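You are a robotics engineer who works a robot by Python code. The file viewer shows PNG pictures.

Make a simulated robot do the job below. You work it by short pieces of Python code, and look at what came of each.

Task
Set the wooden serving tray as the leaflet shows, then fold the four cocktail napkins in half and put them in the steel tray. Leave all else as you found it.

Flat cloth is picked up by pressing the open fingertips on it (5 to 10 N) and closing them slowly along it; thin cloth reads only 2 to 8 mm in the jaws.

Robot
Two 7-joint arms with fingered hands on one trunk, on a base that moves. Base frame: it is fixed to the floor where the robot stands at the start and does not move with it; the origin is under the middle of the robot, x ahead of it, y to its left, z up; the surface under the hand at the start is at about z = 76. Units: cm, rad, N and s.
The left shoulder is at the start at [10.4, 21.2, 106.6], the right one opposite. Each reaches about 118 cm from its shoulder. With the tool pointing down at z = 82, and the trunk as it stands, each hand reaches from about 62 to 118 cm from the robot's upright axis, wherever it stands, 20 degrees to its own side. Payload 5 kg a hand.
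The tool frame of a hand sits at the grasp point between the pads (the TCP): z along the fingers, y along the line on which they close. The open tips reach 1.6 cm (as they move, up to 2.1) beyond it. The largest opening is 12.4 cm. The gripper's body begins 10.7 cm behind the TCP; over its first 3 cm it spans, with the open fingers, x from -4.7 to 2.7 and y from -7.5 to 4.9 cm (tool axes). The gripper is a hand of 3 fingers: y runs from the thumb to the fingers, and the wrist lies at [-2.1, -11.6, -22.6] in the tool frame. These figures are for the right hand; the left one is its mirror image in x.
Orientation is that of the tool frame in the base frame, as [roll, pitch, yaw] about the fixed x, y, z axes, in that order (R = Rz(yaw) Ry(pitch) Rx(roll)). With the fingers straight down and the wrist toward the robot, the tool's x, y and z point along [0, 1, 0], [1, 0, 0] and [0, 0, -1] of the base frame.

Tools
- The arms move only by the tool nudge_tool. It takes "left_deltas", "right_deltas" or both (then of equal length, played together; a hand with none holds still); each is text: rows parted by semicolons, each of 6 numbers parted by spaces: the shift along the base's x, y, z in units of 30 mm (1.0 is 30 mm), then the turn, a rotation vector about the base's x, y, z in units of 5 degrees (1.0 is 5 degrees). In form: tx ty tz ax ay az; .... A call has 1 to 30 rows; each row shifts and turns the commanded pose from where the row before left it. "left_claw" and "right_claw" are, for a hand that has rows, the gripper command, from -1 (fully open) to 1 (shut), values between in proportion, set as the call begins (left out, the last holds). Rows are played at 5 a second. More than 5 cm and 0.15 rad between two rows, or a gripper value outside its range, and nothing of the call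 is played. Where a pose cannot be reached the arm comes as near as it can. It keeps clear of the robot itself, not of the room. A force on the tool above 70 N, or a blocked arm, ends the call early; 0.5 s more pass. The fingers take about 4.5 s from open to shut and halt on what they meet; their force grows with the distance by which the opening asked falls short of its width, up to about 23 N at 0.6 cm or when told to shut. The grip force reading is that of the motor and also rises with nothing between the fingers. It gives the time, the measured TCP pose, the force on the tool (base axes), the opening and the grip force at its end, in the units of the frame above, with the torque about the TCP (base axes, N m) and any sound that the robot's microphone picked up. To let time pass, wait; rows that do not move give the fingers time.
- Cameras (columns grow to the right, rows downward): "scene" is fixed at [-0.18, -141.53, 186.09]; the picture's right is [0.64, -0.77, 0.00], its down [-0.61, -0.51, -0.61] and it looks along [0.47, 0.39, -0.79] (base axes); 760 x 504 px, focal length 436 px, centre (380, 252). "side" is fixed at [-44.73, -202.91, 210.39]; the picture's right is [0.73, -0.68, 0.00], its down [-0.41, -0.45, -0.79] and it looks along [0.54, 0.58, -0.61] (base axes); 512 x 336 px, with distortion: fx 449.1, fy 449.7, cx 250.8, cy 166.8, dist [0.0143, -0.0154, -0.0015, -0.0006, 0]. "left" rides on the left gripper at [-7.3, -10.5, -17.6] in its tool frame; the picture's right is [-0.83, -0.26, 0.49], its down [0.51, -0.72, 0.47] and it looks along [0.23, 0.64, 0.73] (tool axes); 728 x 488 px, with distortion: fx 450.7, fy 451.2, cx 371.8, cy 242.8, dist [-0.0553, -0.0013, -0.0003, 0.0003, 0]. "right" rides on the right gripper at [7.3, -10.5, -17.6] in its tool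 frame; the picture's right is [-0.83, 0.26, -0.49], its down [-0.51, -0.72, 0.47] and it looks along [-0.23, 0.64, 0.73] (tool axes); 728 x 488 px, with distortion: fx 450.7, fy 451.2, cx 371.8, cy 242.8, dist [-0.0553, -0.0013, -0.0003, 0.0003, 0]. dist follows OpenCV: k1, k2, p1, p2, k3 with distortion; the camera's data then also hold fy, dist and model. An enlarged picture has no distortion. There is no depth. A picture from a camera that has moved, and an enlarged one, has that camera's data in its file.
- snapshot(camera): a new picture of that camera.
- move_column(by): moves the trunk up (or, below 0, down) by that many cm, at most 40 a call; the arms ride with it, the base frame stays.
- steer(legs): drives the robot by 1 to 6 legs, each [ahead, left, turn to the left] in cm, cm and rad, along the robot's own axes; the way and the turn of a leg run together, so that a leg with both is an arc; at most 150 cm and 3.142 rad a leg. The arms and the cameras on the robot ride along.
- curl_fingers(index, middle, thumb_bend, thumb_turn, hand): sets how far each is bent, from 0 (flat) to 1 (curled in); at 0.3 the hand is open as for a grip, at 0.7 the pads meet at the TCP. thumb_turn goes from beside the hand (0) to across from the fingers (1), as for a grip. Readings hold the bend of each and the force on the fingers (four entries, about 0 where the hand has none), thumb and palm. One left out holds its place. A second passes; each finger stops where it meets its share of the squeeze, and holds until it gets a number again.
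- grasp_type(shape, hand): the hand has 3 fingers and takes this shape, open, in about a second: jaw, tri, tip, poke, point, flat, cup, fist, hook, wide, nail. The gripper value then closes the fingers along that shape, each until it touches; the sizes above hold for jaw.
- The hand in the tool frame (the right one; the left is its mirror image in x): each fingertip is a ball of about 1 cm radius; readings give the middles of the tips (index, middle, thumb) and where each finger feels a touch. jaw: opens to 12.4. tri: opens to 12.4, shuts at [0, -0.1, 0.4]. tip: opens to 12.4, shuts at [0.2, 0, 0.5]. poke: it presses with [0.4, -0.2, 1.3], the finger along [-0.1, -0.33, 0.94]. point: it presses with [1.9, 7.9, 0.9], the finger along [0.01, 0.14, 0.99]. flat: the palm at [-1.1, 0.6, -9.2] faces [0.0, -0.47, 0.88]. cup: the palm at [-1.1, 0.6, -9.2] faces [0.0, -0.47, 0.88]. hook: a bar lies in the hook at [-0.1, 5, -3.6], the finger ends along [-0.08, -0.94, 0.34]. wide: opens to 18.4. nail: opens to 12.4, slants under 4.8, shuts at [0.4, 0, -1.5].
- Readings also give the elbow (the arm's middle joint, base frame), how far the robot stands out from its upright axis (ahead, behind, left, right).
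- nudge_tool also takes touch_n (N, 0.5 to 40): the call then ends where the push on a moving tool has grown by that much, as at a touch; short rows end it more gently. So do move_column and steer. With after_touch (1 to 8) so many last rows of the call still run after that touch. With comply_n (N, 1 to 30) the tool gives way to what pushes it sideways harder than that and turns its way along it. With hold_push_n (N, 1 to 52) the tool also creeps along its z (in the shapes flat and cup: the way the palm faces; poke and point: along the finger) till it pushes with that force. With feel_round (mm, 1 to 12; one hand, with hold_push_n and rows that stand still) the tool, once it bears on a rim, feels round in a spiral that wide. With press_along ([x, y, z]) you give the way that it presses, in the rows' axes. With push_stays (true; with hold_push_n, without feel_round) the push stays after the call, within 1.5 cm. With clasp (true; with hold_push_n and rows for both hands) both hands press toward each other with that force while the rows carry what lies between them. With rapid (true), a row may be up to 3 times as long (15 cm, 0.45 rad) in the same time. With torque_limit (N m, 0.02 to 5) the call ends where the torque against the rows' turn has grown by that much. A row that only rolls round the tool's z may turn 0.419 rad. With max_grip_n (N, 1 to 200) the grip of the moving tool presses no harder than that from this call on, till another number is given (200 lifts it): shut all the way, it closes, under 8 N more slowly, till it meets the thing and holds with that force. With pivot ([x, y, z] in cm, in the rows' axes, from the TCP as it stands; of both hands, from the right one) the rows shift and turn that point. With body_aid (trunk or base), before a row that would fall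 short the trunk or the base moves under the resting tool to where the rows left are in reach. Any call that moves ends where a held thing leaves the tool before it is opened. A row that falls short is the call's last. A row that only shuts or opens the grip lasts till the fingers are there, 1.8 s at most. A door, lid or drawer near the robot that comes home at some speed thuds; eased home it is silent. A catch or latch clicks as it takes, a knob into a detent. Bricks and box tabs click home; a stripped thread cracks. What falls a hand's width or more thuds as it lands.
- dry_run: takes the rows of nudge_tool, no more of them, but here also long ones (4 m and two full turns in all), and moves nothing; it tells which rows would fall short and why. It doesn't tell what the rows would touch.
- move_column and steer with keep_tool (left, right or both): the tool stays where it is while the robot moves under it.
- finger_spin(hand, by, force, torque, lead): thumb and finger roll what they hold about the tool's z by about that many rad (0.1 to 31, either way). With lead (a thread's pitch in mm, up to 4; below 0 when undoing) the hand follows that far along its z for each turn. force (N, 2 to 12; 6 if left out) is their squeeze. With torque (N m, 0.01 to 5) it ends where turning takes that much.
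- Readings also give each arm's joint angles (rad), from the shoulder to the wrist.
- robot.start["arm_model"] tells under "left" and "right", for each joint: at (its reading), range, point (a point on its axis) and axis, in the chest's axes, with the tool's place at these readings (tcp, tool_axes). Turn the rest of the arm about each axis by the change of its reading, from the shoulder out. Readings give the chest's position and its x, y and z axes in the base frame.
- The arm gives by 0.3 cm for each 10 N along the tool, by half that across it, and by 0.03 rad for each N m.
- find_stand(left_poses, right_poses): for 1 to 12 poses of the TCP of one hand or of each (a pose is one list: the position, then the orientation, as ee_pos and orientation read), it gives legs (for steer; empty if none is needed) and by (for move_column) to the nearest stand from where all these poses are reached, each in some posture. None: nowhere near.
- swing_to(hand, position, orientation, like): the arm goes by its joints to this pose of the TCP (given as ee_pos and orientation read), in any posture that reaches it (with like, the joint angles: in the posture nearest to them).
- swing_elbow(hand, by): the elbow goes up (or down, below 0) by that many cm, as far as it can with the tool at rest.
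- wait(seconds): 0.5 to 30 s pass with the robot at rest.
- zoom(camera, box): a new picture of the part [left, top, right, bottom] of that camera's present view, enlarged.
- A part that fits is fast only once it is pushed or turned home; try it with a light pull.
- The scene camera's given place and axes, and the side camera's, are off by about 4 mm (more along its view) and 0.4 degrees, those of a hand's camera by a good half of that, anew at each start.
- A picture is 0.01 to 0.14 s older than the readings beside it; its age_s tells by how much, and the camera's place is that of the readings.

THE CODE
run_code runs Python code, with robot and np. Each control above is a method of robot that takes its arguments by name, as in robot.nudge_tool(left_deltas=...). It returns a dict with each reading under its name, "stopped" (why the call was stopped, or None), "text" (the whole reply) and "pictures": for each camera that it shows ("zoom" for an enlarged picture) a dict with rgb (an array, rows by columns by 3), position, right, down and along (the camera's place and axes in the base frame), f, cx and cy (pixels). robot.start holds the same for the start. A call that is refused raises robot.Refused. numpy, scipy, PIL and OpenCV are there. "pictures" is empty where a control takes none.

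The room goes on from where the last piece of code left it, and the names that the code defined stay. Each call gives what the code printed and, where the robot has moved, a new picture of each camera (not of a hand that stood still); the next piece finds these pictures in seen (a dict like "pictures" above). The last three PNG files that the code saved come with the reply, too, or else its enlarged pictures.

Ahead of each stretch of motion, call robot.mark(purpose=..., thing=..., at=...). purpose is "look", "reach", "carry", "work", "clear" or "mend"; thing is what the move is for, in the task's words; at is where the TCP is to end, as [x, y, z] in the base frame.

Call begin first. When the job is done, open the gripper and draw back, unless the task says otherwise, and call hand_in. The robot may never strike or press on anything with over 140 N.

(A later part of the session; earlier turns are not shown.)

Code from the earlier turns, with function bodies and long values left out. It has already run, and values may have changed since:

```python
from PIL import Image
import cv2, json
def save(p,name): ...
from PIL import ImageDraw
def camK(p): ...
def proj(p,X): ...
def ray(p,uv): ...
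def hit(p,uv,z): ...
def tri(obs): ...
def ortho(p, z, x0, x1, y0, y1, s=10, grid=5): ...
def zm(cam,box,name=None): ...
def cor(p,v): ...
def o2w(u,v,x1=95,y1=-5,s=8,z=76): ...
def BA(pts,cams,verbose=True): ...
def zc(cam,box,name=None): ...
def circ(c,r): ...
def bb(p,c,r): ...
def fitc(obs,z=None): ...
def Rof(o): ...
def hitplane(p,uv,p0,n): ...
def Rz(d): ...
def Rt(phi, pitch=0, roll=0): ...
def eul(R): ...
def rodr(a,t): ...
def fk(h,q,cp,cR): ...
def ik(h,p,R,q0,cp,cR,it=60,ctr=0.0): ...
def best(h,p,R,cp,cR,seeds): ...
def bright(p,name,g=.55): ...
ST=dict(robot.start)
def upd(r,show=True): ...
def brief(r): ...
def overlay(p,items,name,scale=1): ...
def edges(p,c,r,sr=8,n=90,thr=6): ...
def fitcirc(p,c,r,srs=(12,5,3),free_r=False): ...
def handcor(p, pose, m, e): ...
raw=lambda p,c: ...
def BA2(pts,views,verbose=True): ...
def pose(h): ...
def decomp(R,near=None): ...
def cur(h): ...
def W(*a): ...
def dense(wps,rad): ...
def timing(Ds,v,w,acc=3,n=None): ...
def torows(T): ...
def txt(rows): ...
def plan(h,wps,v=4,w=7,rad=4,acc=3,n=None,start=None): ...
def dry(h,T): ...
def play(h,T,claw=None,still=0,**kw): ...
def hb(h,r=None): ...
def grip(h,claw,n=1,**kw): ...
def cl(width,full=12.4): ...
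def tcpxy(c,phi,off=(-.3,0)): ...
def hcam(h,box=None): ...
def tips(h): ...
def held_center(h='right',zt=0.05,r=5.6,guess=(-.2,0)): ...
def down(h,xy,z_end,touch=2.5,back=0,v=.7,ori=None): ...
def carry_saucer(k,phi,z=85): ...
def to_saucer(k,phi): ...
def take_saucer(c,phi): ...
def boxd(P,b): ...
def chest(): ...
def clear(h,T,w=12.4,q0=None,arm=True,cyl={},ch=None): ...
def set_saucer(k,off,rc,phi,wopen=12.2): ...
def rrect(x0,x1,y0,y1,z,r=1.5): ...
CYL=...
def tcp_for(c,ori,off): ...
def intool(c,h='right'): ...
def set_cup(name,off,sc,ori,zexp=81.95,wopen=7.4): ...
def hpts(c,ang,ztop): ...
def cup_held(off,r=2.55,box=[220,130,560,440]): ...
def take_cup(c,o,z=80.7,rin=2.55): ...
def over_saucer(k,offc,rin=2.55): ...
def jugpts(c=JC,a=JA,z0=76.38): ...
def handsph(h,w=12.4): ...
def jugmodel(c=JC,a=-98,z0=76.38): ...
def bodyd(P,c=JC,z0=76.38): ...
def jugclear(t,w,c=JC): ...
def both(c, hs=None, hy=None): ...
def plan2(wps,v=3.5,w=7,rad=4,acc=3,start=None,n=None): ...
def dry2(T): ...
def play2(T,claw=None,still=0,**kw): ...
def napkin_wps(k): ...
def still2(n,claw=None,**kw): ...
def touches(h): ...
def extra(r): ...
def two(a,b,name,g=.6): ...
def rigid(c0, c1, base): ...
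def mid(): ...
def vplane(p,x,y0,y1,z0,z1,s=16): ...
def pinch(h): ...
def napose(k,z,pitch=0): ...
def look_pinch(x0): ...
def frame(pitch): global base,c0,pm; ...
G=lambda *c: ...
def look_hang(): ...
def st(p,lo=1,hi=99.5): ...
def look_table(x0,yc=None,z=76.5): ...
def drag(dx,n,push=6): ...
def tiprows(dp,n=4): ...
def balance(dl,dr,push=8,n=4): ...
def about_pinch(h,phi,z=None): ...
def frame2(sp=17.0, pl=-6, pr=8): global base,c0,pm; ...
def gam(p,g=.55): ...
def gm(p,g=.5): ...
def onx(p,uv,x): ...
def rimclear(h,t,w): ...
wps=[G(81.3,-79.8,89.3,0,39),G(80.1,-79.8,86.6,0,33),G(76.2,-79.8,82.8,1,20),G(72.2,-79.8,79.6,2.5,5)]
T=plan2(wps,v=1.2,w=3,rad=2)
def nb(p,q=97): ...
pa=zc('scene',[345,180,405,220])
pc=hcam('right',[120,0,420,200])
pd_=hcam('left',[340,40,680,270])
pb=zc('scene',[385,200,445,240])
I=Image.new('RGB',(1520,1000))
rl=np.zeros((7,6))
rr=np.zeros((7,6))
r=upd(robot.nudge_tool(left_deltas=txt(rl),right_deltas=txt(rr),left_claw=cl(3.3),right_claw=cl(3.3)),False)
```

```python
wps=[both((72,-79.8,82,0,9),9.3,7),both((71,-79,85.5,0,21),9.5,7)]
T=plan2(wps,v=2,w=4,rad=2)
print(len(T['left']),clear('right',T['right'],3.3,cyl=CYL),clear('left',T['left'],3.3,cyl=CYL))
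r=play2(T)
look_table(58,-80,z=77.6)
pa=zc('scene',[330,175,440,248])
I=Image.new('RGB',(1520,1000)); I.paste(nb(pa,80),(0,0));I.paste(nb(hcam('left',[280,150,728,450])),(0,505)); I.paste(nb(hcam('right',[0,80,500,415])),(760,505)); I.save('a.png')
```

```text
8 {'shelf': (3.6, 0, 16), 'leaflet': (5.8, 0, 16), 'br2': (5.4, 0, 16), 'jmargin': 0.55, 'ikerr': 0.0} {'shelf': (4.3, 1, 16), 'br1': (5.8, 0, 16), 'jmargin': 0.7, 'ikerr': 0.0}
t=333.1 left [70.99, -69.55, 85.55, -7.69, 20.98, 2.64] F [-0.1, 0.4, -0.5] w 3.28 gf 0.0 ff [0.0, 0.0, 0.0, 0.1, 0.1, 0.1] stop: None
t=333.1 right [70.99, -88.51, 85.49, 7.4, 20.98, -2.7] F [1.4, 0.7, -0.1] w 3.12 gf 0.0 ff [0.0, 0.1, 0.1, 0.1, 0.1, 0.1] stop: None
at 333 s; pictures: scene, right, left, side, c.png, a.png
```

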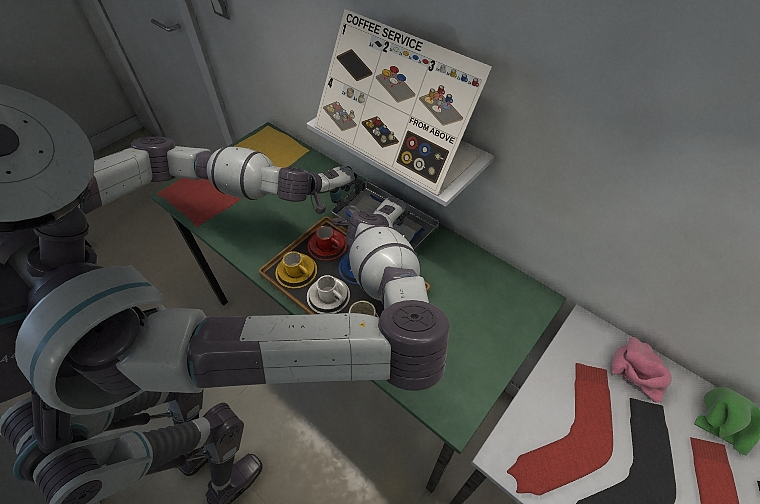

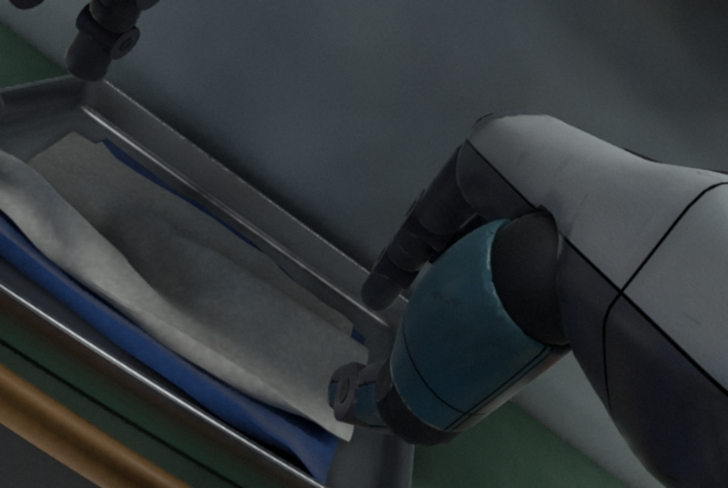

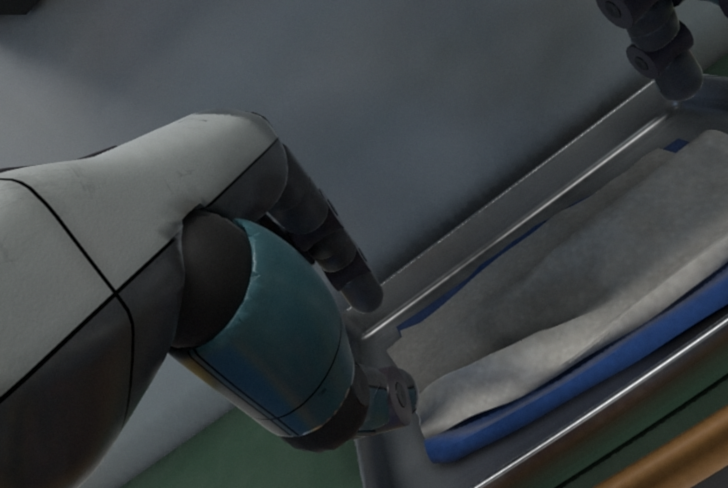

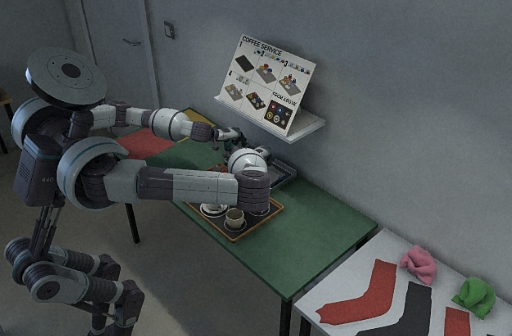

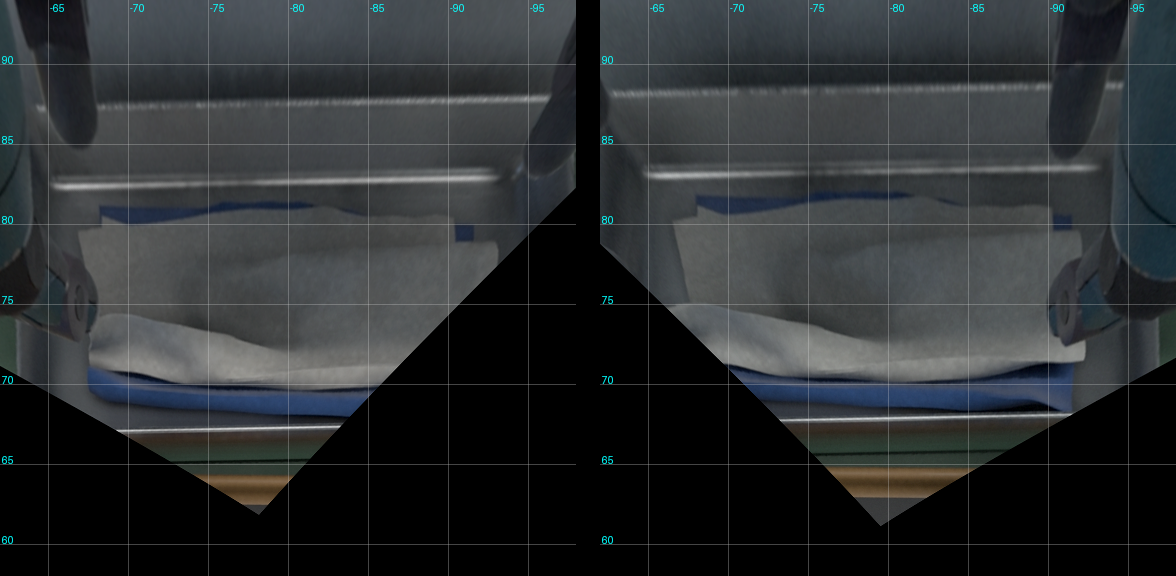

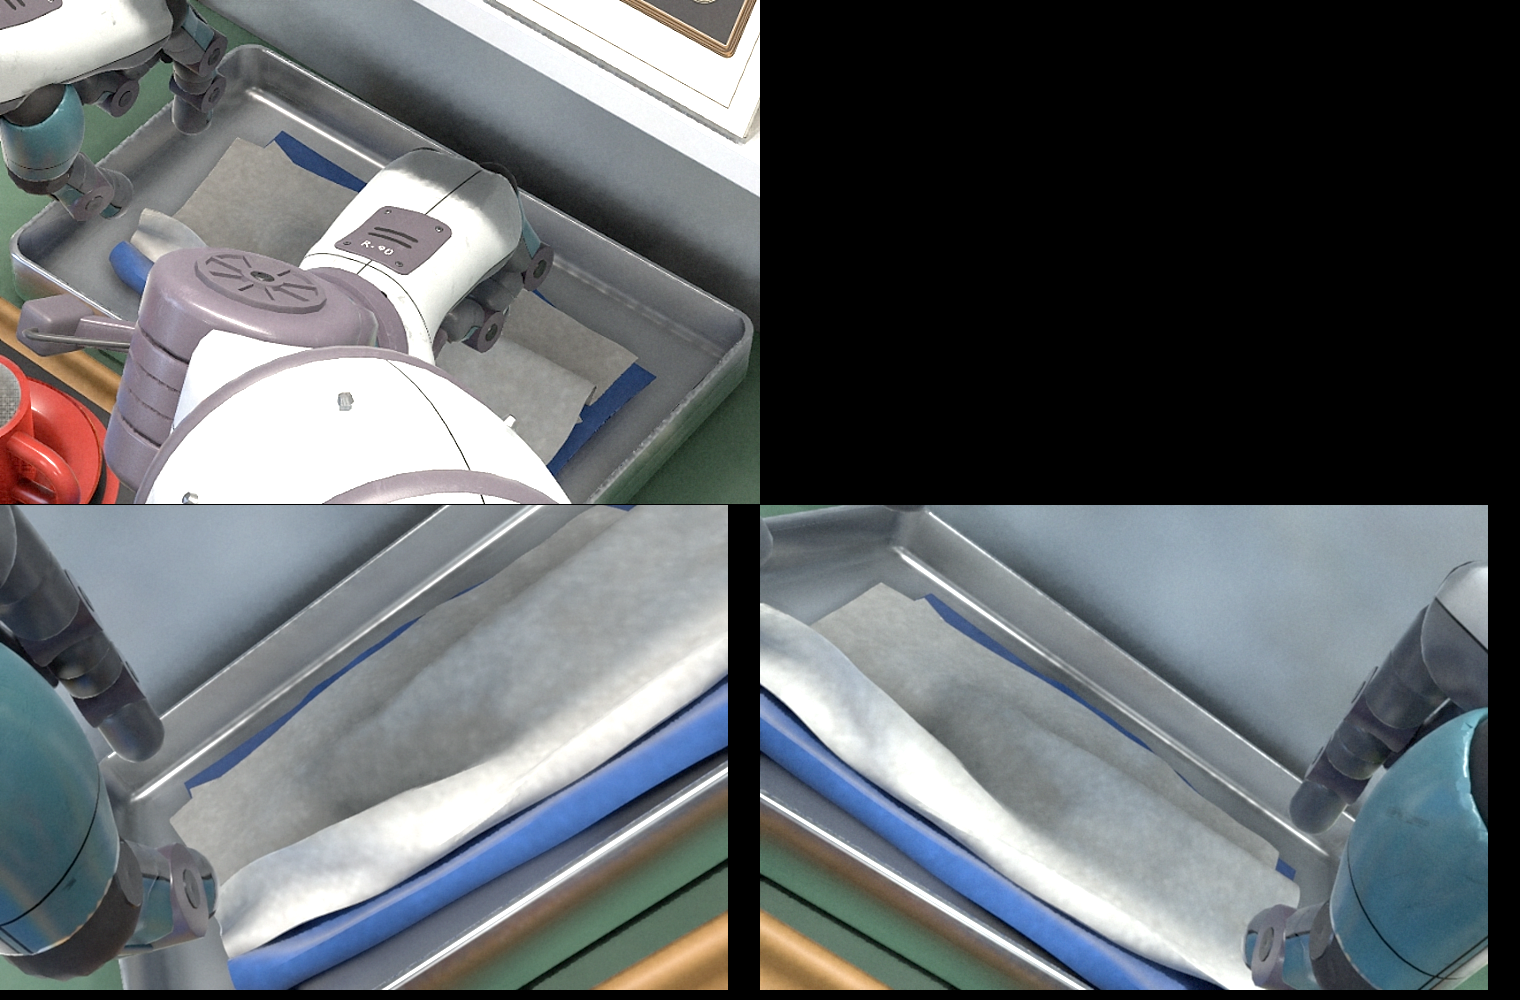

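```python
pa=zc('scene',[400,218,430,246]); pb=zc('scene',[340,190,380,222]); pe=zc('side',[265,160,305,186])
I=Image.new('RGB',(1520,1000)); I.paste(nb(pb,80),(0,0)); I.paste(nb(pa,70),(760,0)); I.paste(nb(pe,80),(0,560)); I.paste(nb(hcam('left',[600,110,728,200])),(760,505)); I.save('a.png')
print(pa['rgb'].shape,pb['rgb'].shape)
```

```text
(504, 760, 3) (504, 760, 3)
at 333 s; pictures: a.png
```

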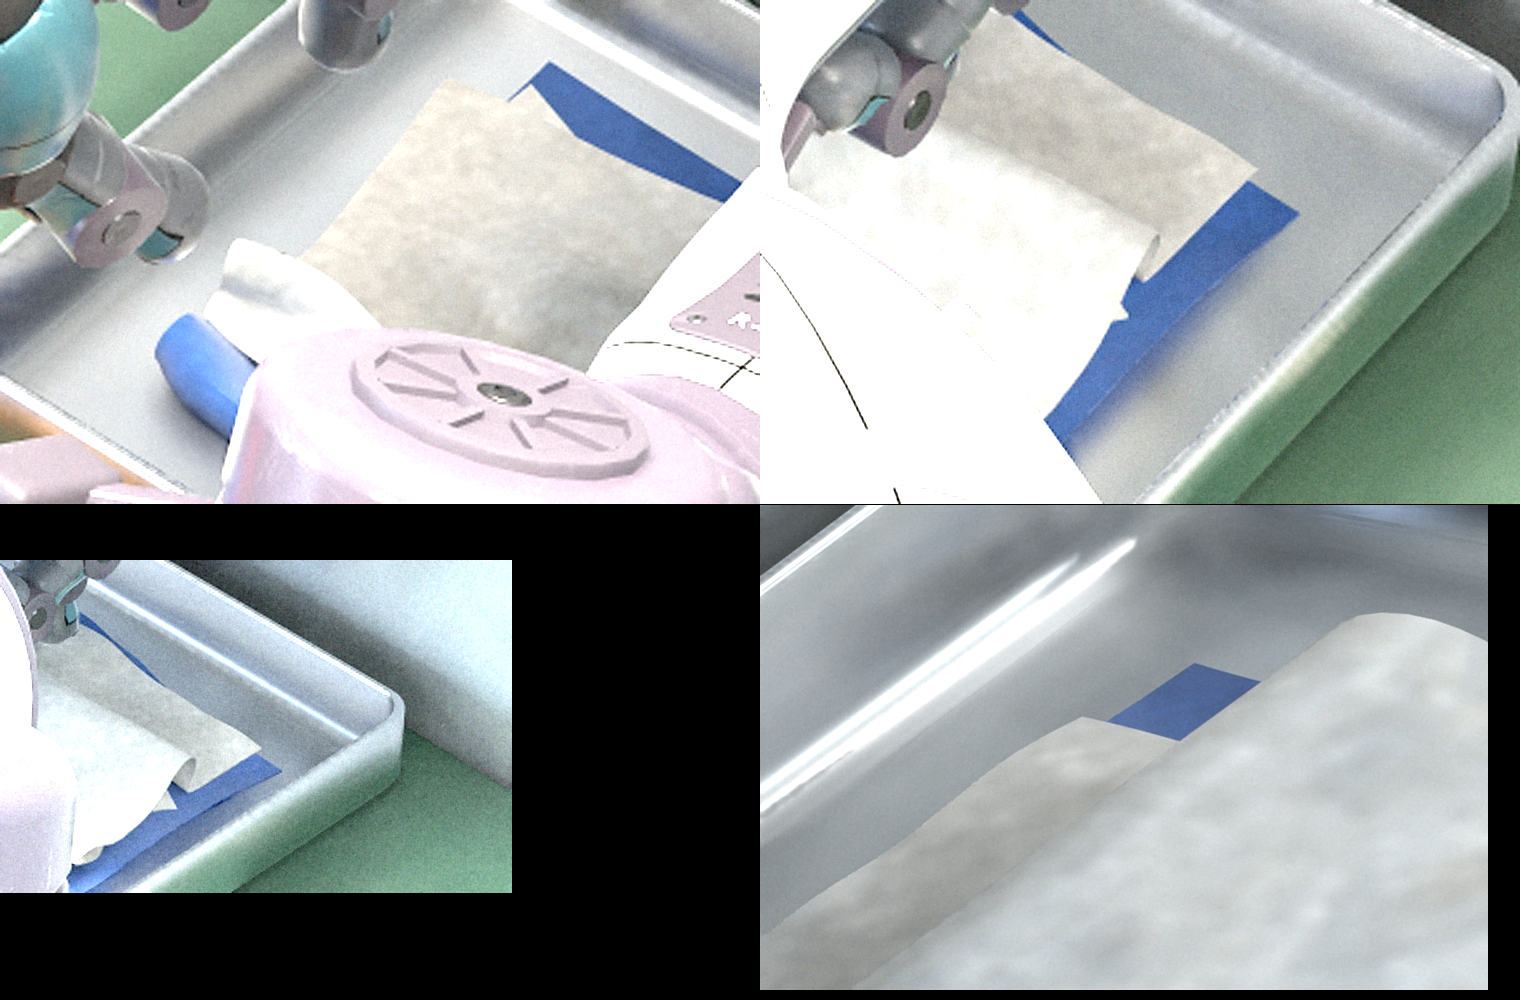

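```python
pf=zc('side',[268,172,290,187]); 
I=Image.new('RGB',(1536,1008)); I.paste(gm(pf,.6).resize((1536,1008),Image.BICUBIC),(0,0)); I.save('a.png')
pe_=lambda u,v:(u,v-560); pa_=lambda u,v:(u-760,v)
for n,a,b in[('top corner',(1257,169),(262,748)),('pleat low',(1148,281),(196,792)),('pleat top',(1157,232),(190,756)),('low corner',(1128,317),(176,809)),('blue corner',(1299,213),(280,771))]:
    X,e=tri([(pa,pa_(*a)),(pe,pe_(*b))]); print(n,X.round(1),e,hit(pa,pa_(*a),77.0).round(1))
for n,a in[('L top',(442,81)),('L low',(531,83)),('blue',(549,62)),('edge',(297,259))]: print(n,hit(pb,a,77.0).round(1))
```

```text
top corner [ 81.7 -90.6  76.9] [array([ 0. , -0.2]), array([ 0.3, -0.2])] [ 81.6 -90.6  77. ]
pleat low [ 78.  -90.7  76.9] [array([ 3.8, -2.4]), array([-1.9,  0.8])] [ 77.8 -90.7  77. ]
pleat top [ 77.2 -91.2  79.3] [array([-2. ,  0.9]), array([ 1.4, -0.8])] [ 78.9 -90.1  77. ]
low corner [ 76.7 -91.   77. ] [array([-0.8,  0.2]), array([ 0.7, -0.4])] [ 76.7 -91.   77. ]
blue corner [ 81.3 -91.9  76.8] [array([-1.4,  0.7]), array([ 1.1, -0.7])] [ 81.2 -92.   77. ]
L top [ 80.4 -65.9  77. ]
L low [ 81.6 -67.5  77. ]
blue [ 82.4 -67.4  77. ]
edge [ 74.2 -67.1  77. ]
at 333 s; pictures: a.png
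```

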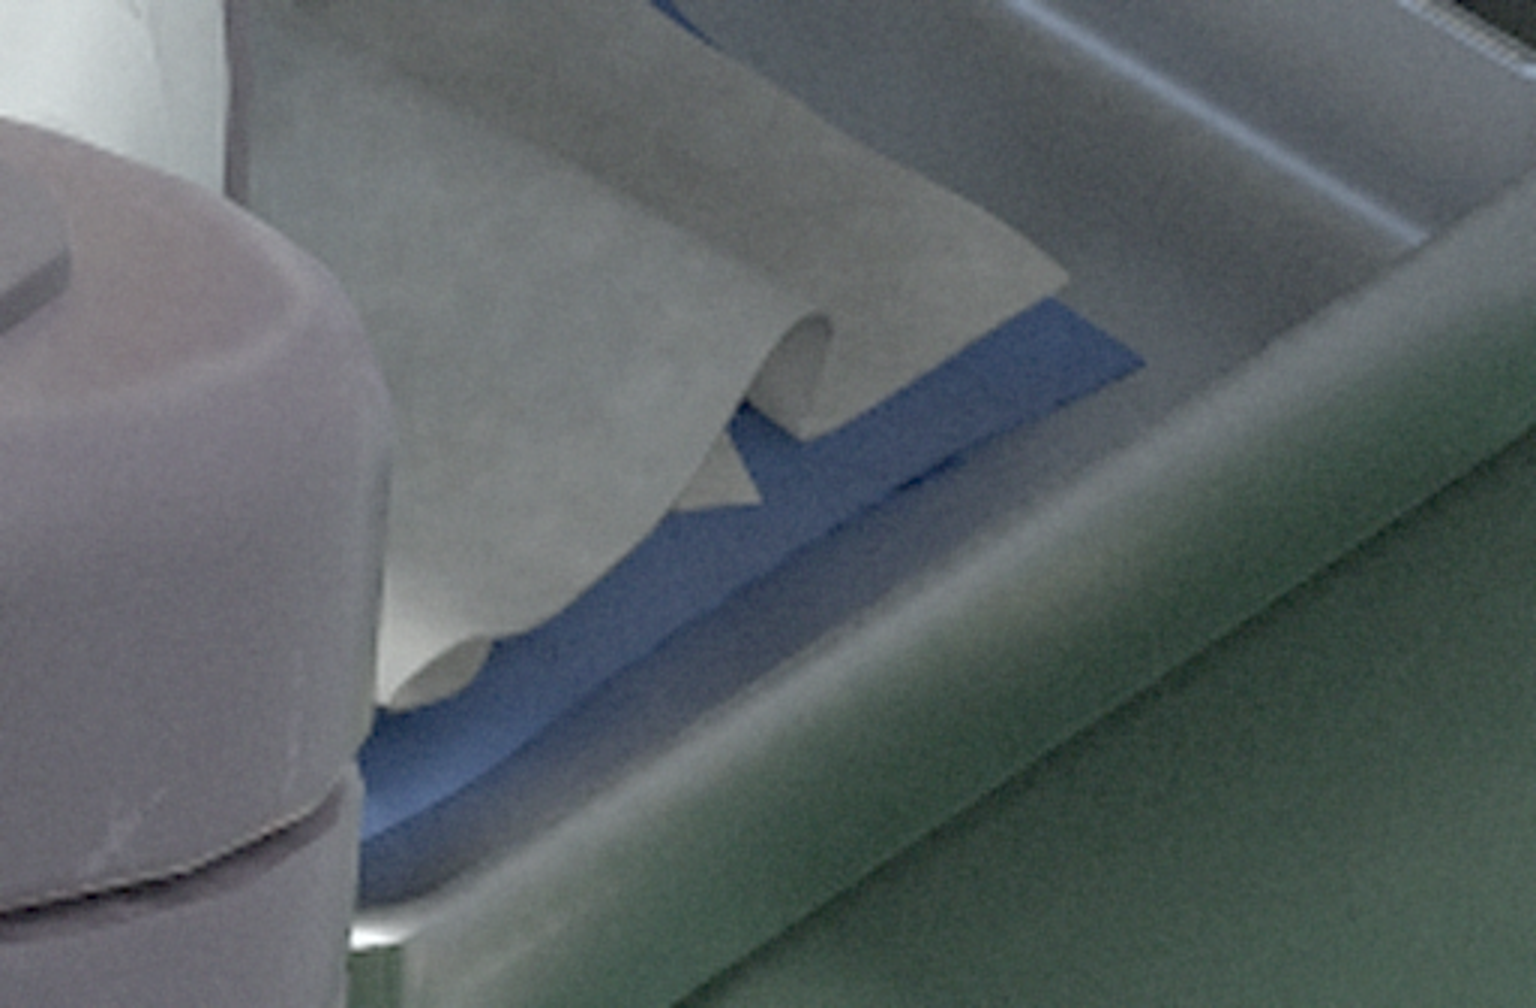

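```python
qr=hcam('right',[260,370,410,488]); ql=hcam('left',[370,340,550,480]); qrl=hcam('right',[0,120,150,230])
I=Image.new('RGB',(1520,1000)); I.paste(nb(ql),(0,0)); I.paste(nb(qr),(760,0)); I.paste(nb(qrl),(0,505)); I.paste(gm(pb,.6),(760,505)); I.save('a.png')
print(ql['rgb'].shape)
```

```text
(485, 728, 3)
at 333 s; pictures: a.png
```

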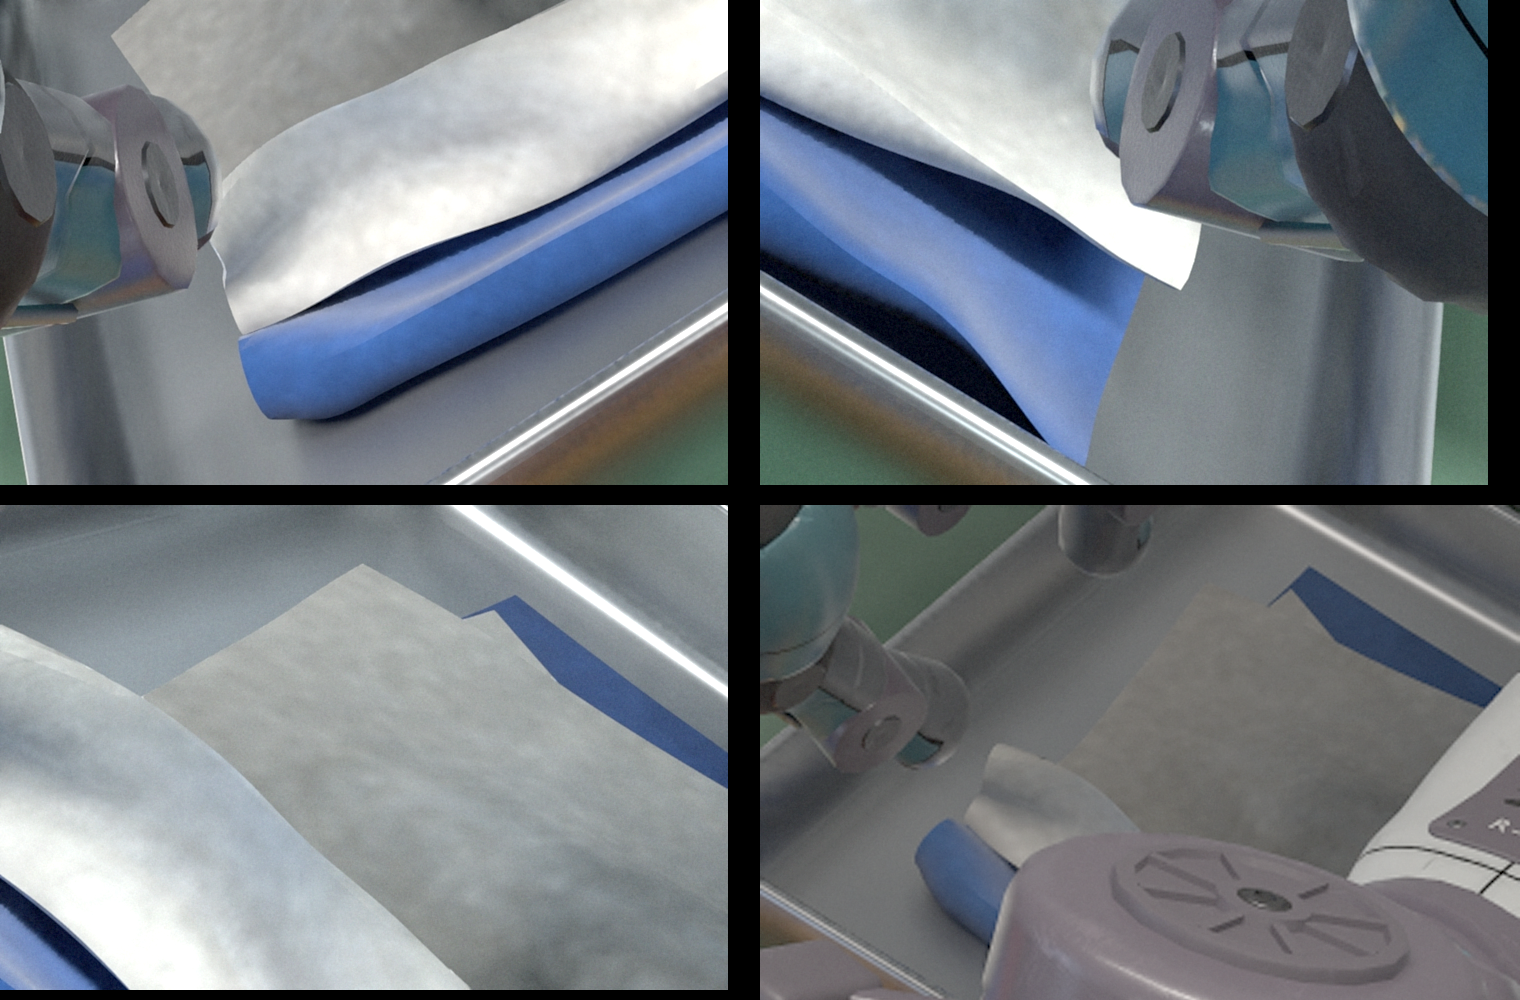

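```python
print('R nose',tri([(qr,(1185-760,285)),(pf,(385/3,700/3))]))
print('L apex',tri([(ql,(222,190)),(pb,(235,240))]))
print('L nose',tri([(ql,(236,315)),(pb,(206,310))]))
print('L blue top',tri([(ql,(241,341)),(pb,(190,314))]))
print('L blue nose',tri([(ql,(252,395)),(pb,(156,352))]))
print('Ltop corner',tri([(ql,(112,36)),(pb,(442,81)),(qrl,(362,564-505))]))
for z in(77.5,78,78.5):
  print(z,[hit(qr,(u-760,v),z).round(1) for u,v in[(1085,465),(950,310),(850,230),(1040,212),(900,152)]])
for z in(79,79.5,80):
  print(z,[hit(ql,(u,v),z).round(1) for u,v in[(290,125),(400,80),(550,5)]])
```

```text
R nose (array([ 70.67952283, -91.83104139,  78.41530584]), [array([-5.8, 10.6]), array([ 3.1, -4.7])])
L apex (array([ 70.00915492, -69.53793975,  82.11500634]), [array([-19.2, -10.6]), array([ 0.6, 14.6])])
L nose (array([ 70.29659559, -68.18336685,  79.16962598]), [array([-4.6, -3.4]), array([-0.3,  3.6])])
L blue top (array([ 69.85090008, -68.12099457,  79.26077281]), [array([-8.5, -6.8]), array([-0.9,  7.1])])
L blue nose (array([ 68.84145347, -68.0827652 ,  79.1321996 ]), [array([0.7, 0.6]), array([ 0.1, -0.9])])
Ltop corner (array([ 79.58929787, -66.79066028,  77.86775435]), [array([-11.1,  -7.6]), array([3.5, 8.7]), array([-8.2,  3.7])])
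77.5 [array([ 68.4, -91.5,  77.5]), array([ 69.2, -89.1,  77.5]), array([ 69.4, -87.4,  77.5]), array([ 71.4, -89.8,  77.5]), array([ 70.9, -87.6,  77.5])]
78 [array([ 68. , -91.3,  78. ]), array([ 68.9, -88.9,  78. ]), array([ 69.1, -87.3,  78. ]), array([ 70.9, -89.6,  78. ]), array([ 70.5, -87.5,  78. ])]
78.5 [array([ 67.7, -91.1,  78.5]), array([ 68.5, -88.8,  78.5]), array([ 68.7, -87.2,  78.5]), array([ 70.5, -89.5,  78.5]), array([ 70.1, -87.3,  78.5])]
79 [array([ 73. , -70.2,  79. ]), array([ 72.5, -72.3,  79. ]), array([ 72.1, -75. ,  79. ])]
79.5 [array([ 72.5, -70.3,  79.5]), array([ 72. , -72.3,  79.5]), array([ 71.6, -75. ,  79.5])]
80 [array([ 72.1, -70.5,  80. ]), array([ 71.5, -72.4,  80. ]), array([ 71.1, -75. ,  80. ])]
at 333 s; pictures: none, as the robot has not moved
```

```python
wps=[{'left':W(71.7,-70.4,82.5,-7,8),'right':W(72.7,-88.4,82.5,8,8)},{'left':W(71.6,-70.5,80.3,-7,2),'right':W(72.7,-88.4,80.0,8,0)}]
T=plan2(wps,v=1.8,w=4,rad=1.5)
print(len(T['left']),dry2(T)); print(clear('right',T['right'],4.2,cyl=CYL),clear('left',T['left'],3.3,cyl=CYL))
print(rimclear('left',W(71.6,-70.5,79.3,-7,2),3.3),rimclear('right',W(72.7,-88.4,78.7,8,-1),4.2),rimclear('right',W(71.5,-88.4,78.7,8,-1),1))
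```

```text
9 every row is in reach
left fingertips at the last pose, as now bent (base frame): [[74.2, -70.9, 79.8], [71.2, -69.3, 85.9], [69.0, -70.2, 79.7]]
right fingertips at the last pose, as now bent (base frame): [[75.2, -88.0, 79.5], [72.4, -89.7, 85.7], [70.0, -88.8, 79.6]]
{'shelf': (1.8, 8, 16), 'leaflet': (4.1, 8, 16), 'br2': (4.2, 8, 16), 'jmargin': 0.6, 'ikerr': 0.0} {'shelf': (3.0, 8, 16), 'leaflet': (5.1, 8, 16), 'br1': (4.4, 8, 16), 'jmargin': 0.7, 'ikerr': 0.0}
(np.float64(0.8), 3, np.float64(5.6)) (np.float64(1.2), 3, np.float64(4.3)) (np.float64(0.8), 3, np.float64(5.7))
at 333 s; pictures: scene, side
```

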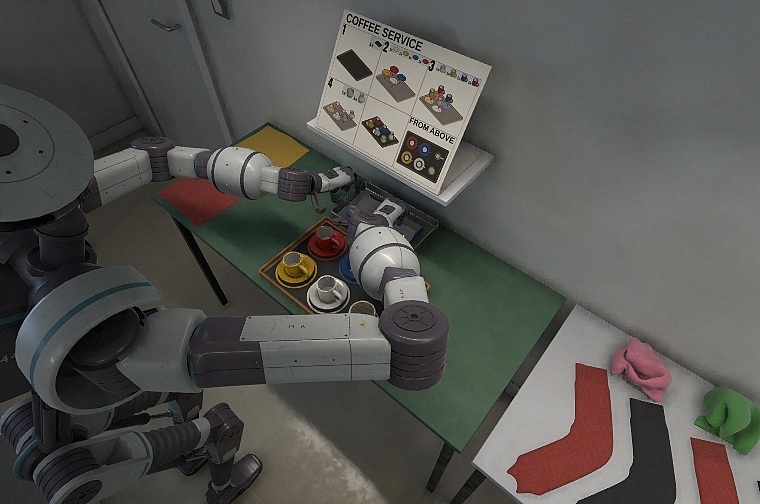

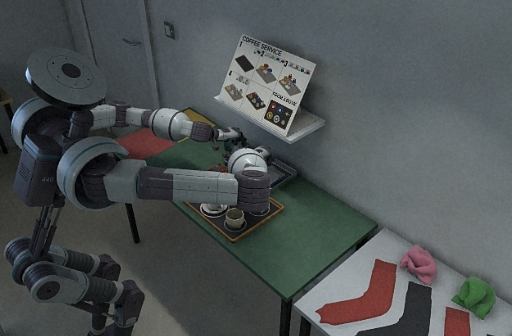

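```python
robot.mark(purpose='mend',thing='white napkin',at=[72.1,-79.5,80])
r=upd(robot.nudge_tool(left_deltas=txt(torows(T['left'])),right_deltas=txt(torows(T['right'])),right_claw=cl(4.4)),False); hb('left'); hb('right',r)
print(tips('left'),tips('right'))
I=Image.new('RGB',(1460,980)); I.paste(nb(hcam('right',[0,0,210,140])),(0,0)); I.paste(nb(hcam('left',[540,10,728,160])),(730,0)); I.paste(nb(hcam('left',[300,270,510,440])),(0,490)); I.paste(nb(hcam('right',[230,250,470,450])),(730,490)); I.save('a.png')
```

```text
t=335.0 left [71.64, -70.44, 80.25, -7.21, 2.33, 0.11] F [0.2, 0.4, 0.3] w 3.28 gf 0.0 ff [0.0, 0.1, 0.0, 0.0, 0.0, 0.0] stop: None
t=335.0 right [72.69, -88.41, 79.98, 8.2, -0.21, 0.0] F [0.4, 0.0, -1.0] w 4.04 gf 0.0 ff [0.0, 0.0, 0.0, 0.0, 0.0, 0.0] stop: None
[[ 74.2527255  -70.87052105  79.90690074]
 [ 71.16734169 -69.14184064  85.95152404]
 [ 68.99870395 -70.1756048   79.79179661]] [[ 75.82631989 -87.82642745  79.27854391]
 [ 72.44613952 -89.6575728   85.71154379]
 [ 69.41262264 -88.88256726  79.63189398]]
at 335 s; pictures: scene, right, left, side, a.png
```

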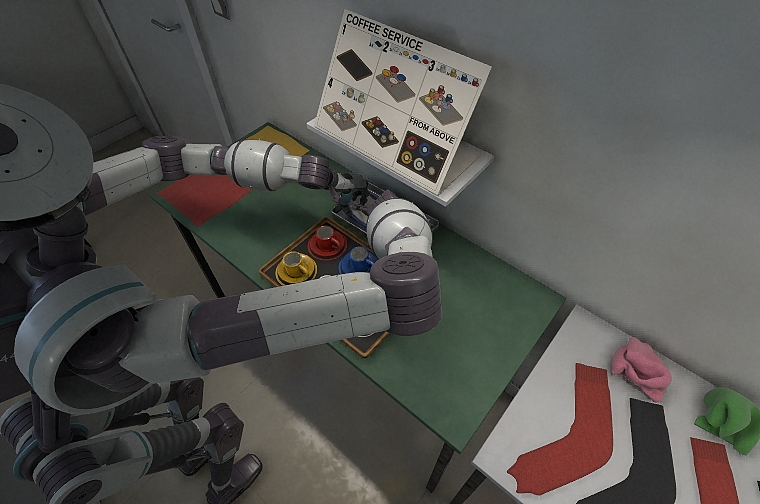

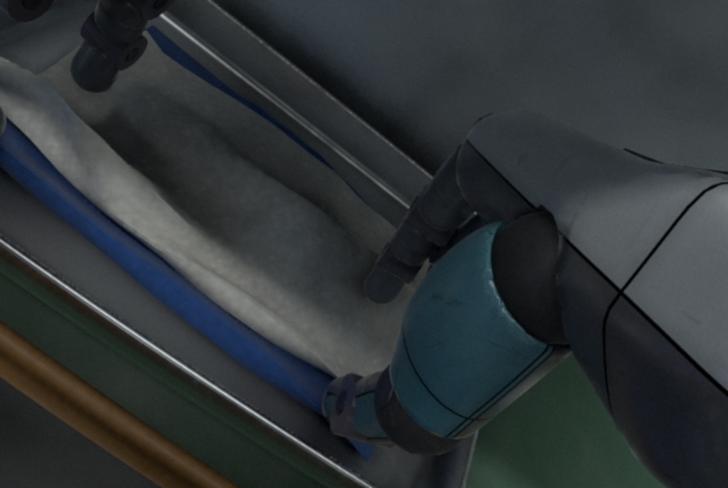

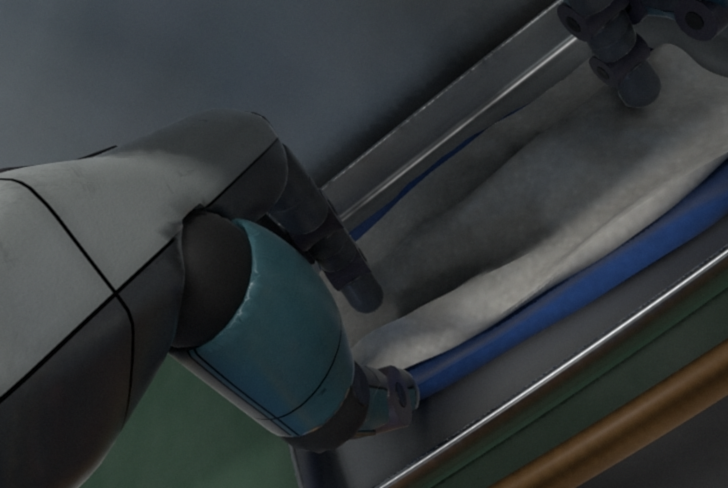

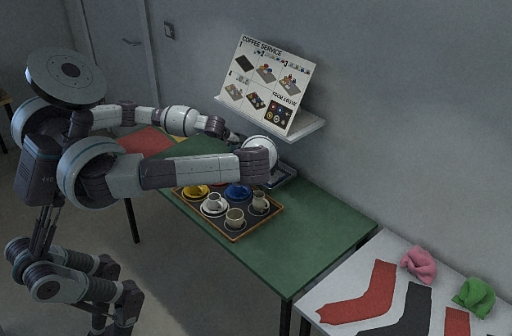

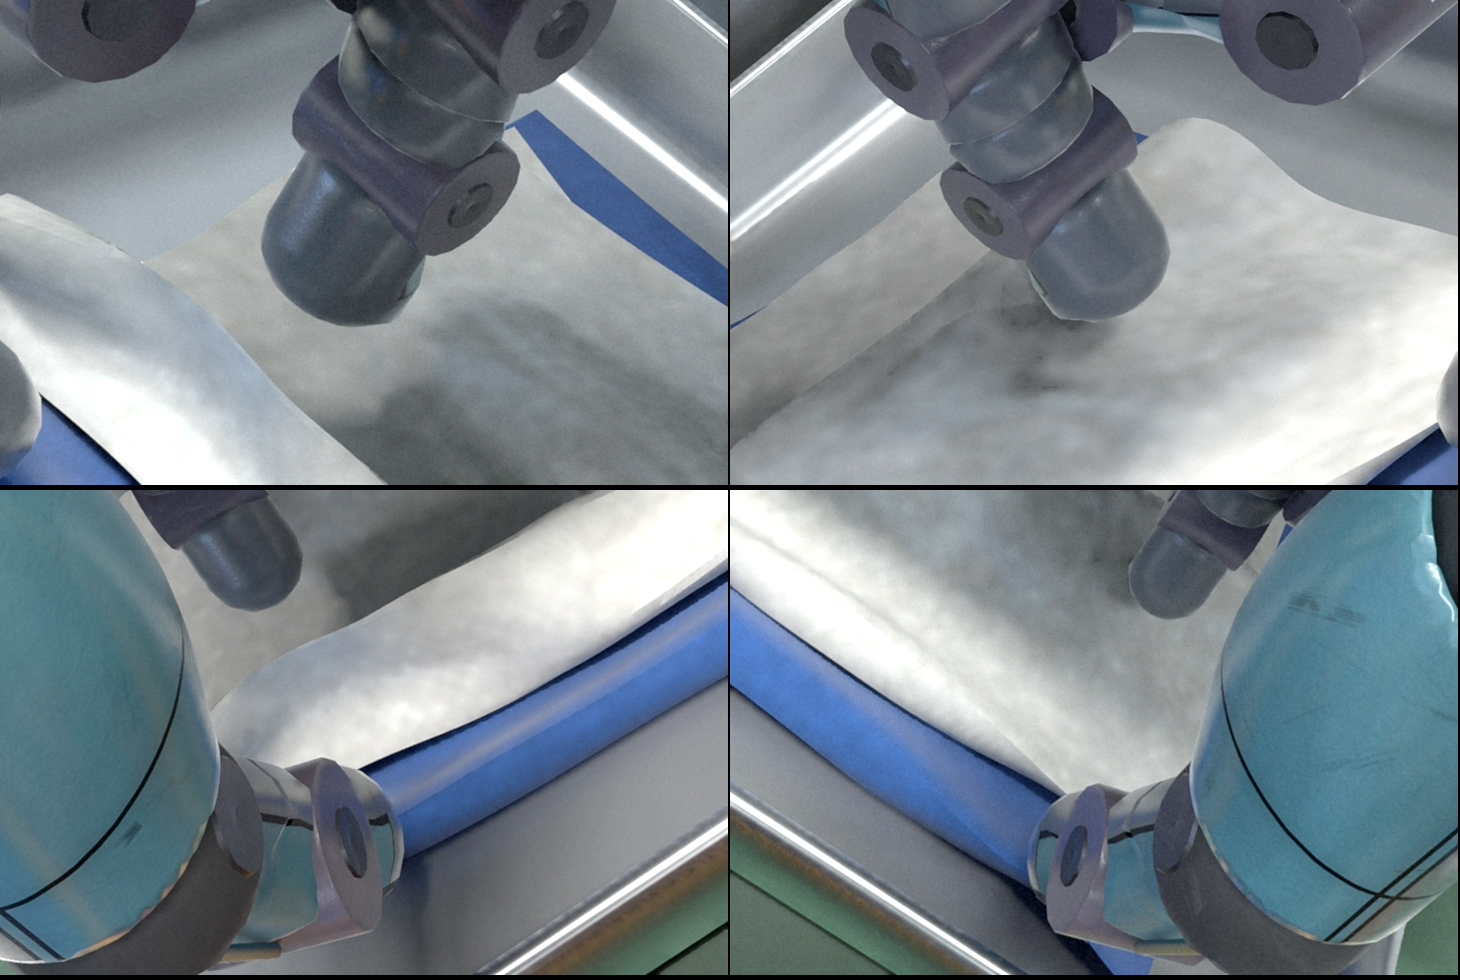

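```python
def orthog(p,z,x0,x1,y0,y1,s,off=(0,0,0)):
    xs=x1-(np.arange(int((x1-x0)*s))+.5)/s; ys=y1-(np.arange(int((y1-y0)*s))+.5)/s
    Y,X=np.meshgrid(ys,xs); uv=proj(p,np.stack([X+off[0],Y+off[1],np.full_like(X,z+off[2])],-1)).astype(np.float32)
    g=np.log(np.asarray(p['g'])+3).astype(np.float32)
    return cv2.remap(g,uv[...,0]-.5,uv[...,1]-.5,cv2.INTER_LINEAR,borderValue=np.nan)
def avgcam(h,box,n=4):
    ps=[hcam(h,box) for _ in range(n)]; p=dict(ps[0]); p['rgb']=np.mean([np.asarray(q['rgb']).astype(float) for q in ps],0); p['g']=p['rgb'].mean(-1); return p
def hp(a,s1=1.0,s2=5):
    m=np.isfinite(a).astype(np.float32); a=np.nan_to_num(a)
    return (cv2.GaussianBlur(a,(0,0),s1)/(cv2.GaussianBlur(m,(0,0),s1)+1e-6)-cv2.GaussianBlur(a,(0,0),s2)/(cv2.GaussianBlur(m,(0,0),s2)+1e-6))*m
def sweep(pl,pr,box,zs,off,s=16,win=9):
    S=[]
    for z in zs:
        a=hp(orthog(pl,z,*box,s,off)); b=hp(orthog(pr,z,*box,s)); B=lambda x:cv2.GaussianBlur(x,(0,0),win)
        S.append(B(a*b)/np.sqrt(B(a*a)*B(b*b)+1e-12))
    S=np.array(S); return zs[S.argmax(0)],S.max(0)
pl=avgcam('left',[300,20,728,430]); pr=avgcam('right',[0,10,450,440])
box=(66,84,-92,-66); zs=np.arange(76,82,.15)
best=[]
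for ox in np.arange(-1.0,.21,.2):
    Z,Sc=sweep(pl,pr,(70,82,-86,-73),np.arange(76,81,.3),(ox,-.5,0),s=12,win=7); best.append((round(ox,1),round(float(np.nanmean(Sc)),3)))
print(best)
```

```text
[(np.float64(-1.0), 0.341), (np.float64(-0.8), 0.664), (np.float64(-0.6), 0.847), (np.float64(-0.4), 0.849), (np.float64(-0.2), 0.596), (np.float64(-0.0), 0.312), (np.float64(0.2), 0.207)]
at 335 s; pictures: 514_zoom.png, 515_zoom.png, 516_zoom.png
```

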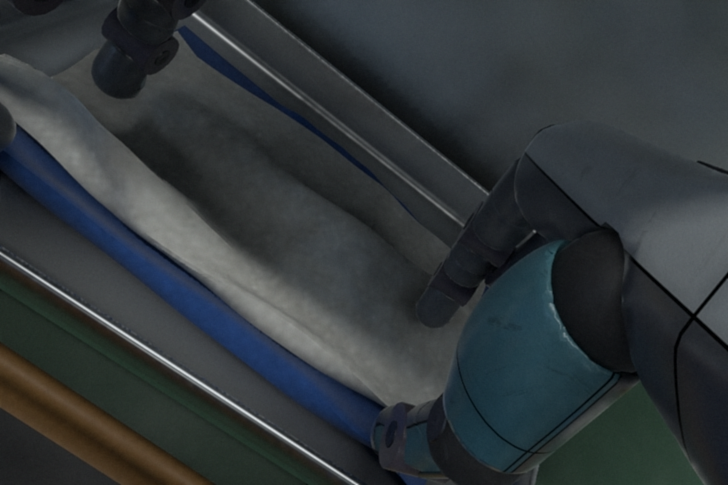

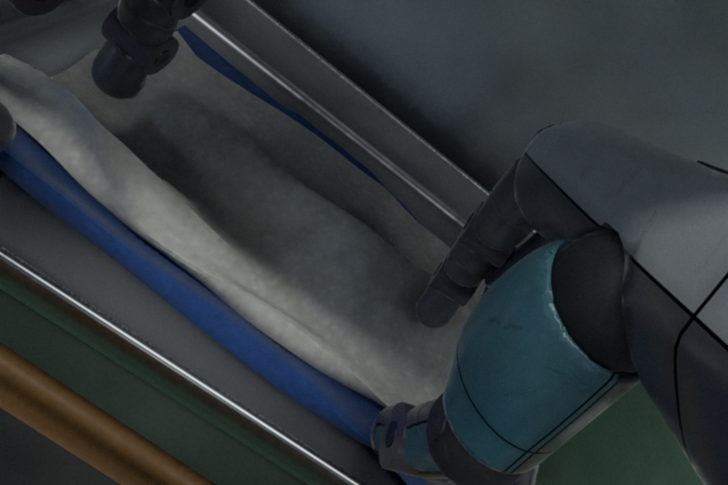

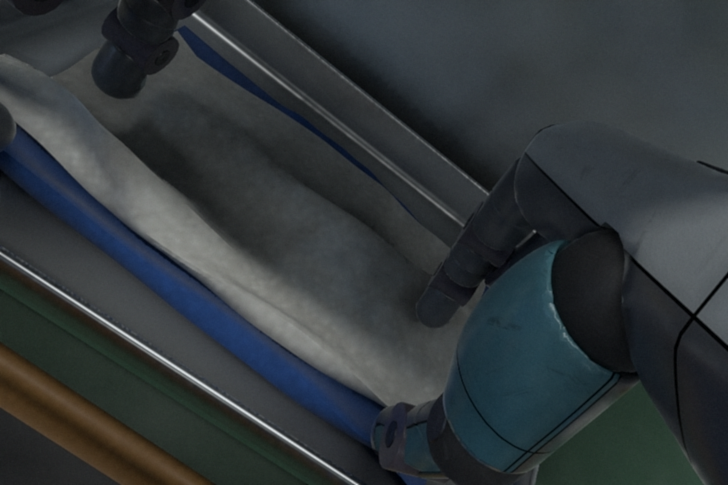

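```python
def hmap(pl,pr,box,zs,off,name='o.png',zr=(76.5,81),thr=.55,s=16,win=6):
    Z,Sc=sweep(pl,pr,box,zs,off,s=s,win=win)
    col=cv2.applyColorMap((255*np.clip((Z-zr[0])/(zr[1]-zr[0]),0,1)).astype(np.uint8),cv2.COLORMAP_TURBO)[...,::-1].copy(); col[Sc<thr]=0
    I=Image.fromarray(col).resize((col.shape[1]*2,col.shape[0]*2),Image.NEAREST); D=ImageDraw.Draw(I,'RGBA'); x0,x1,y0,y1=box; S=2*s
    for x in np.arange(np.ceil(x0/2)*2,x1,2): D.line([(0,(x1-x)*S),(I.width,(x1-x)*S)],fill=(255,255,255,60)); D.text((2,(x1-x)*S-10),'%g'%x,fill=(255,255,255,255))
    for y in np.arange(np.ceil(y0/5)*5,y1,5): D.line([((y1-y)*S,0),((y1-y)*S,I.height)],fill=(255,255,255,60)); D.text(((y1-y)*S+2,2),'%g'%y,fill=(255,255,255,255))
    I.save(name); return Z,Sc
def section(Z,Sc,box,y,xs,s=16,thr=.5):
    j=int((box[3]-y)*s); return ' '.join('%g:%s'%(x,('%.1f'%Z[int((box[1]-x)*s),j]) if Sc[int((box[1]-x)*s),j]>thr else '-') for x in xs)
Z,Sc=hmap(pl,pr,box,np.arange(75.5,82,.12),(-.5,-.5,0))
for y in(-71,-72,-75,-80,-84,-86.5): print(y,section(Z,Sc,box,y,np.arange(68,82.1,.75)))
```

```text
-71 68:- 68.75:77.7 69.5:77.5 70.25:78.3 71:78.1 71.75:78.1 72.5:80.2 73.25:79.8 74:79.6 74.75:79.7 75.5:80.7 76.25:81.1 77:- 77.75:- 78.5:- 79.25:- 80:- 80.75:77.5 81.5:76.8
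-72 68:79.0 68.75:78.5 69.5:78.4 70.25:78.0 71:78.0 71.75:78.0 72.5:79.9 73.25:- 74:79.8 74.75:79.8 75.5:77.4 76.25:77.4 77:81.0 77.75:77.7 78.5:79.6 79.25:79.0 80:78.4 80.75:77.2 81.5:76.7
-75 68:79.3 68.75:78.1 69.5:78.4 70.25:78.3 71:78.1 71.75:79.6 72.5:79.5 73.25:79.0 74:78.1 74.75:77.2 75.5:81.3 76.25:82.0 77:81.4 77.75:80.8 78.5:80.1 79.25:79.7 80:79.2 80.75:78.6 81.5:78.0
-80 68:78.7 68.75:77.3 69.5:78.4 70.25:78.0 71:77.7 71.75:79.1 72.5:77.2 73.25:77.2 74:76.9 74.75:81.6 75.5:80.8 76.25:80.1 77:79.0 77.75:78.4 78.5:77.5 79.25:76.8 80:76.0 80.75:75.5 81.5:77.1
-84 68:81.9 68.75:80.4 69.5:79.9 70.25:79.7 71:78.0 71.75:79.8 72.5:77.5 73.25:77.7 74:77.8 74.75:78.4 75.5:78.5 76.25:- 77:- 77.75:78.5 78.5:78.0 79.25:77.5 80:77.2 80.75:76.9 81.5:76.8
-86.5 68:78.1 68.75:77.1 69.5:76.0 70.25:79.7 71:78.6 71.75:76.6 72.5:77.9 73.25:78.1 74:78.4 74.75:79.0 75.5:78.9 76.25:78.9 77:80.1 77.75:80.2 78.5:- 79.25:- 80:- 80.75:77.5 81.5:76.9
at 335 s; pictures: o.png
```

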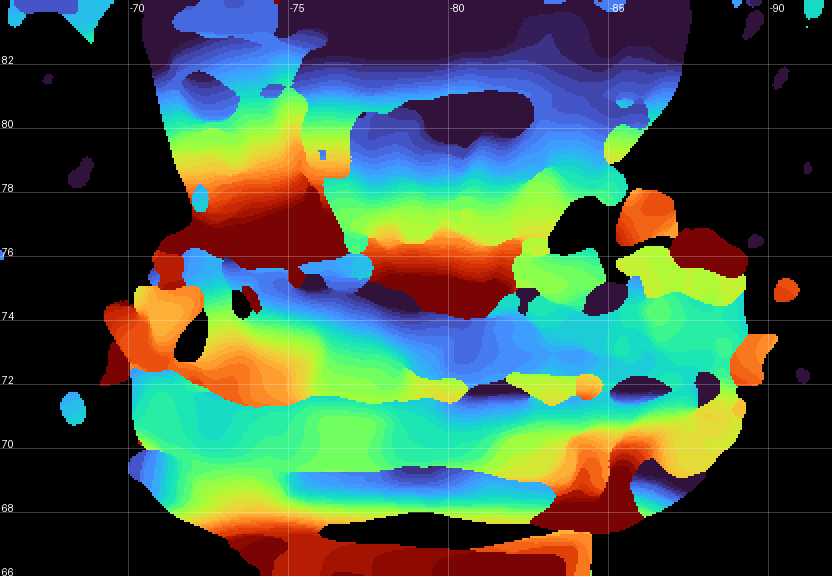

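```python
rl=np.zeros((4,6)); rr=np.zeros((4,6)); rl[:3,0]=.25/9; rl[:3,2]=-1.15/9; rr[:3,2]=-1.2/9
r=upd(robot.nudge_tool(left_deltas=txt(rl),right_deltas=txt(rr)),False); hb('left'); hb('right',r); extra(r)
if ST['right_force'][2]<4 and ST['left_force'][2]<4:
    rl=np.zeros((9,6)); rr=np.zeros((9,6)); rr[0:6,0]=-1.1/18; rr[0:6,2]=-.15/18
    r=upd(robot.nudge_tool(left_deltas=txt(rl),right_deltas=txt(rr),left_claw=1.0,right_claw=1.0),False); hb('left'); hb('right',r); extra(r)
def look4():
    I=Image.new('RGB',(1460,980)); I.paste(nb(hcam('right',[0,0,210,140])),(0,0)); I.paste(nb(hcam('left',[540,40,728,190])),(730,0)); I.paste(nb(hcam('left',[300,270,510,440])),(0,490)); I.paste(nb(hcam('right',[230,230,470,430])),(730,490)); I.save('a.png')
look4()
```

```text
t=336.0 left [71.85, -70.45, 79.09, -7.09, 2.27, 0.0] F [-0.2, 0.2, 0.0] w 3.28 gf 0.0 ff [0.0, 0.0, 0.1, 0.0, 0.1, 0.0] stop: None
t=336.0 right [72.72, -88.42, 78.82, 8.2, -0.21, 0.0] F [0.2, 0.0, -0.6] w 4.04 gf 0.0 ff [0.0, 0.0, 0.0, 0.1, 0.0, 0.1] stop: None
[]
Traceback (most recent call last):
  File "code118", line 4, in <module>
    if ST['right_force'][2]<4 and ST['left_force'][2]<4:
       ~~^^^^^^^^^^^^^^^
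KeyError: 'right_force'
at 336 s; pictures: scene, right, left, side
```

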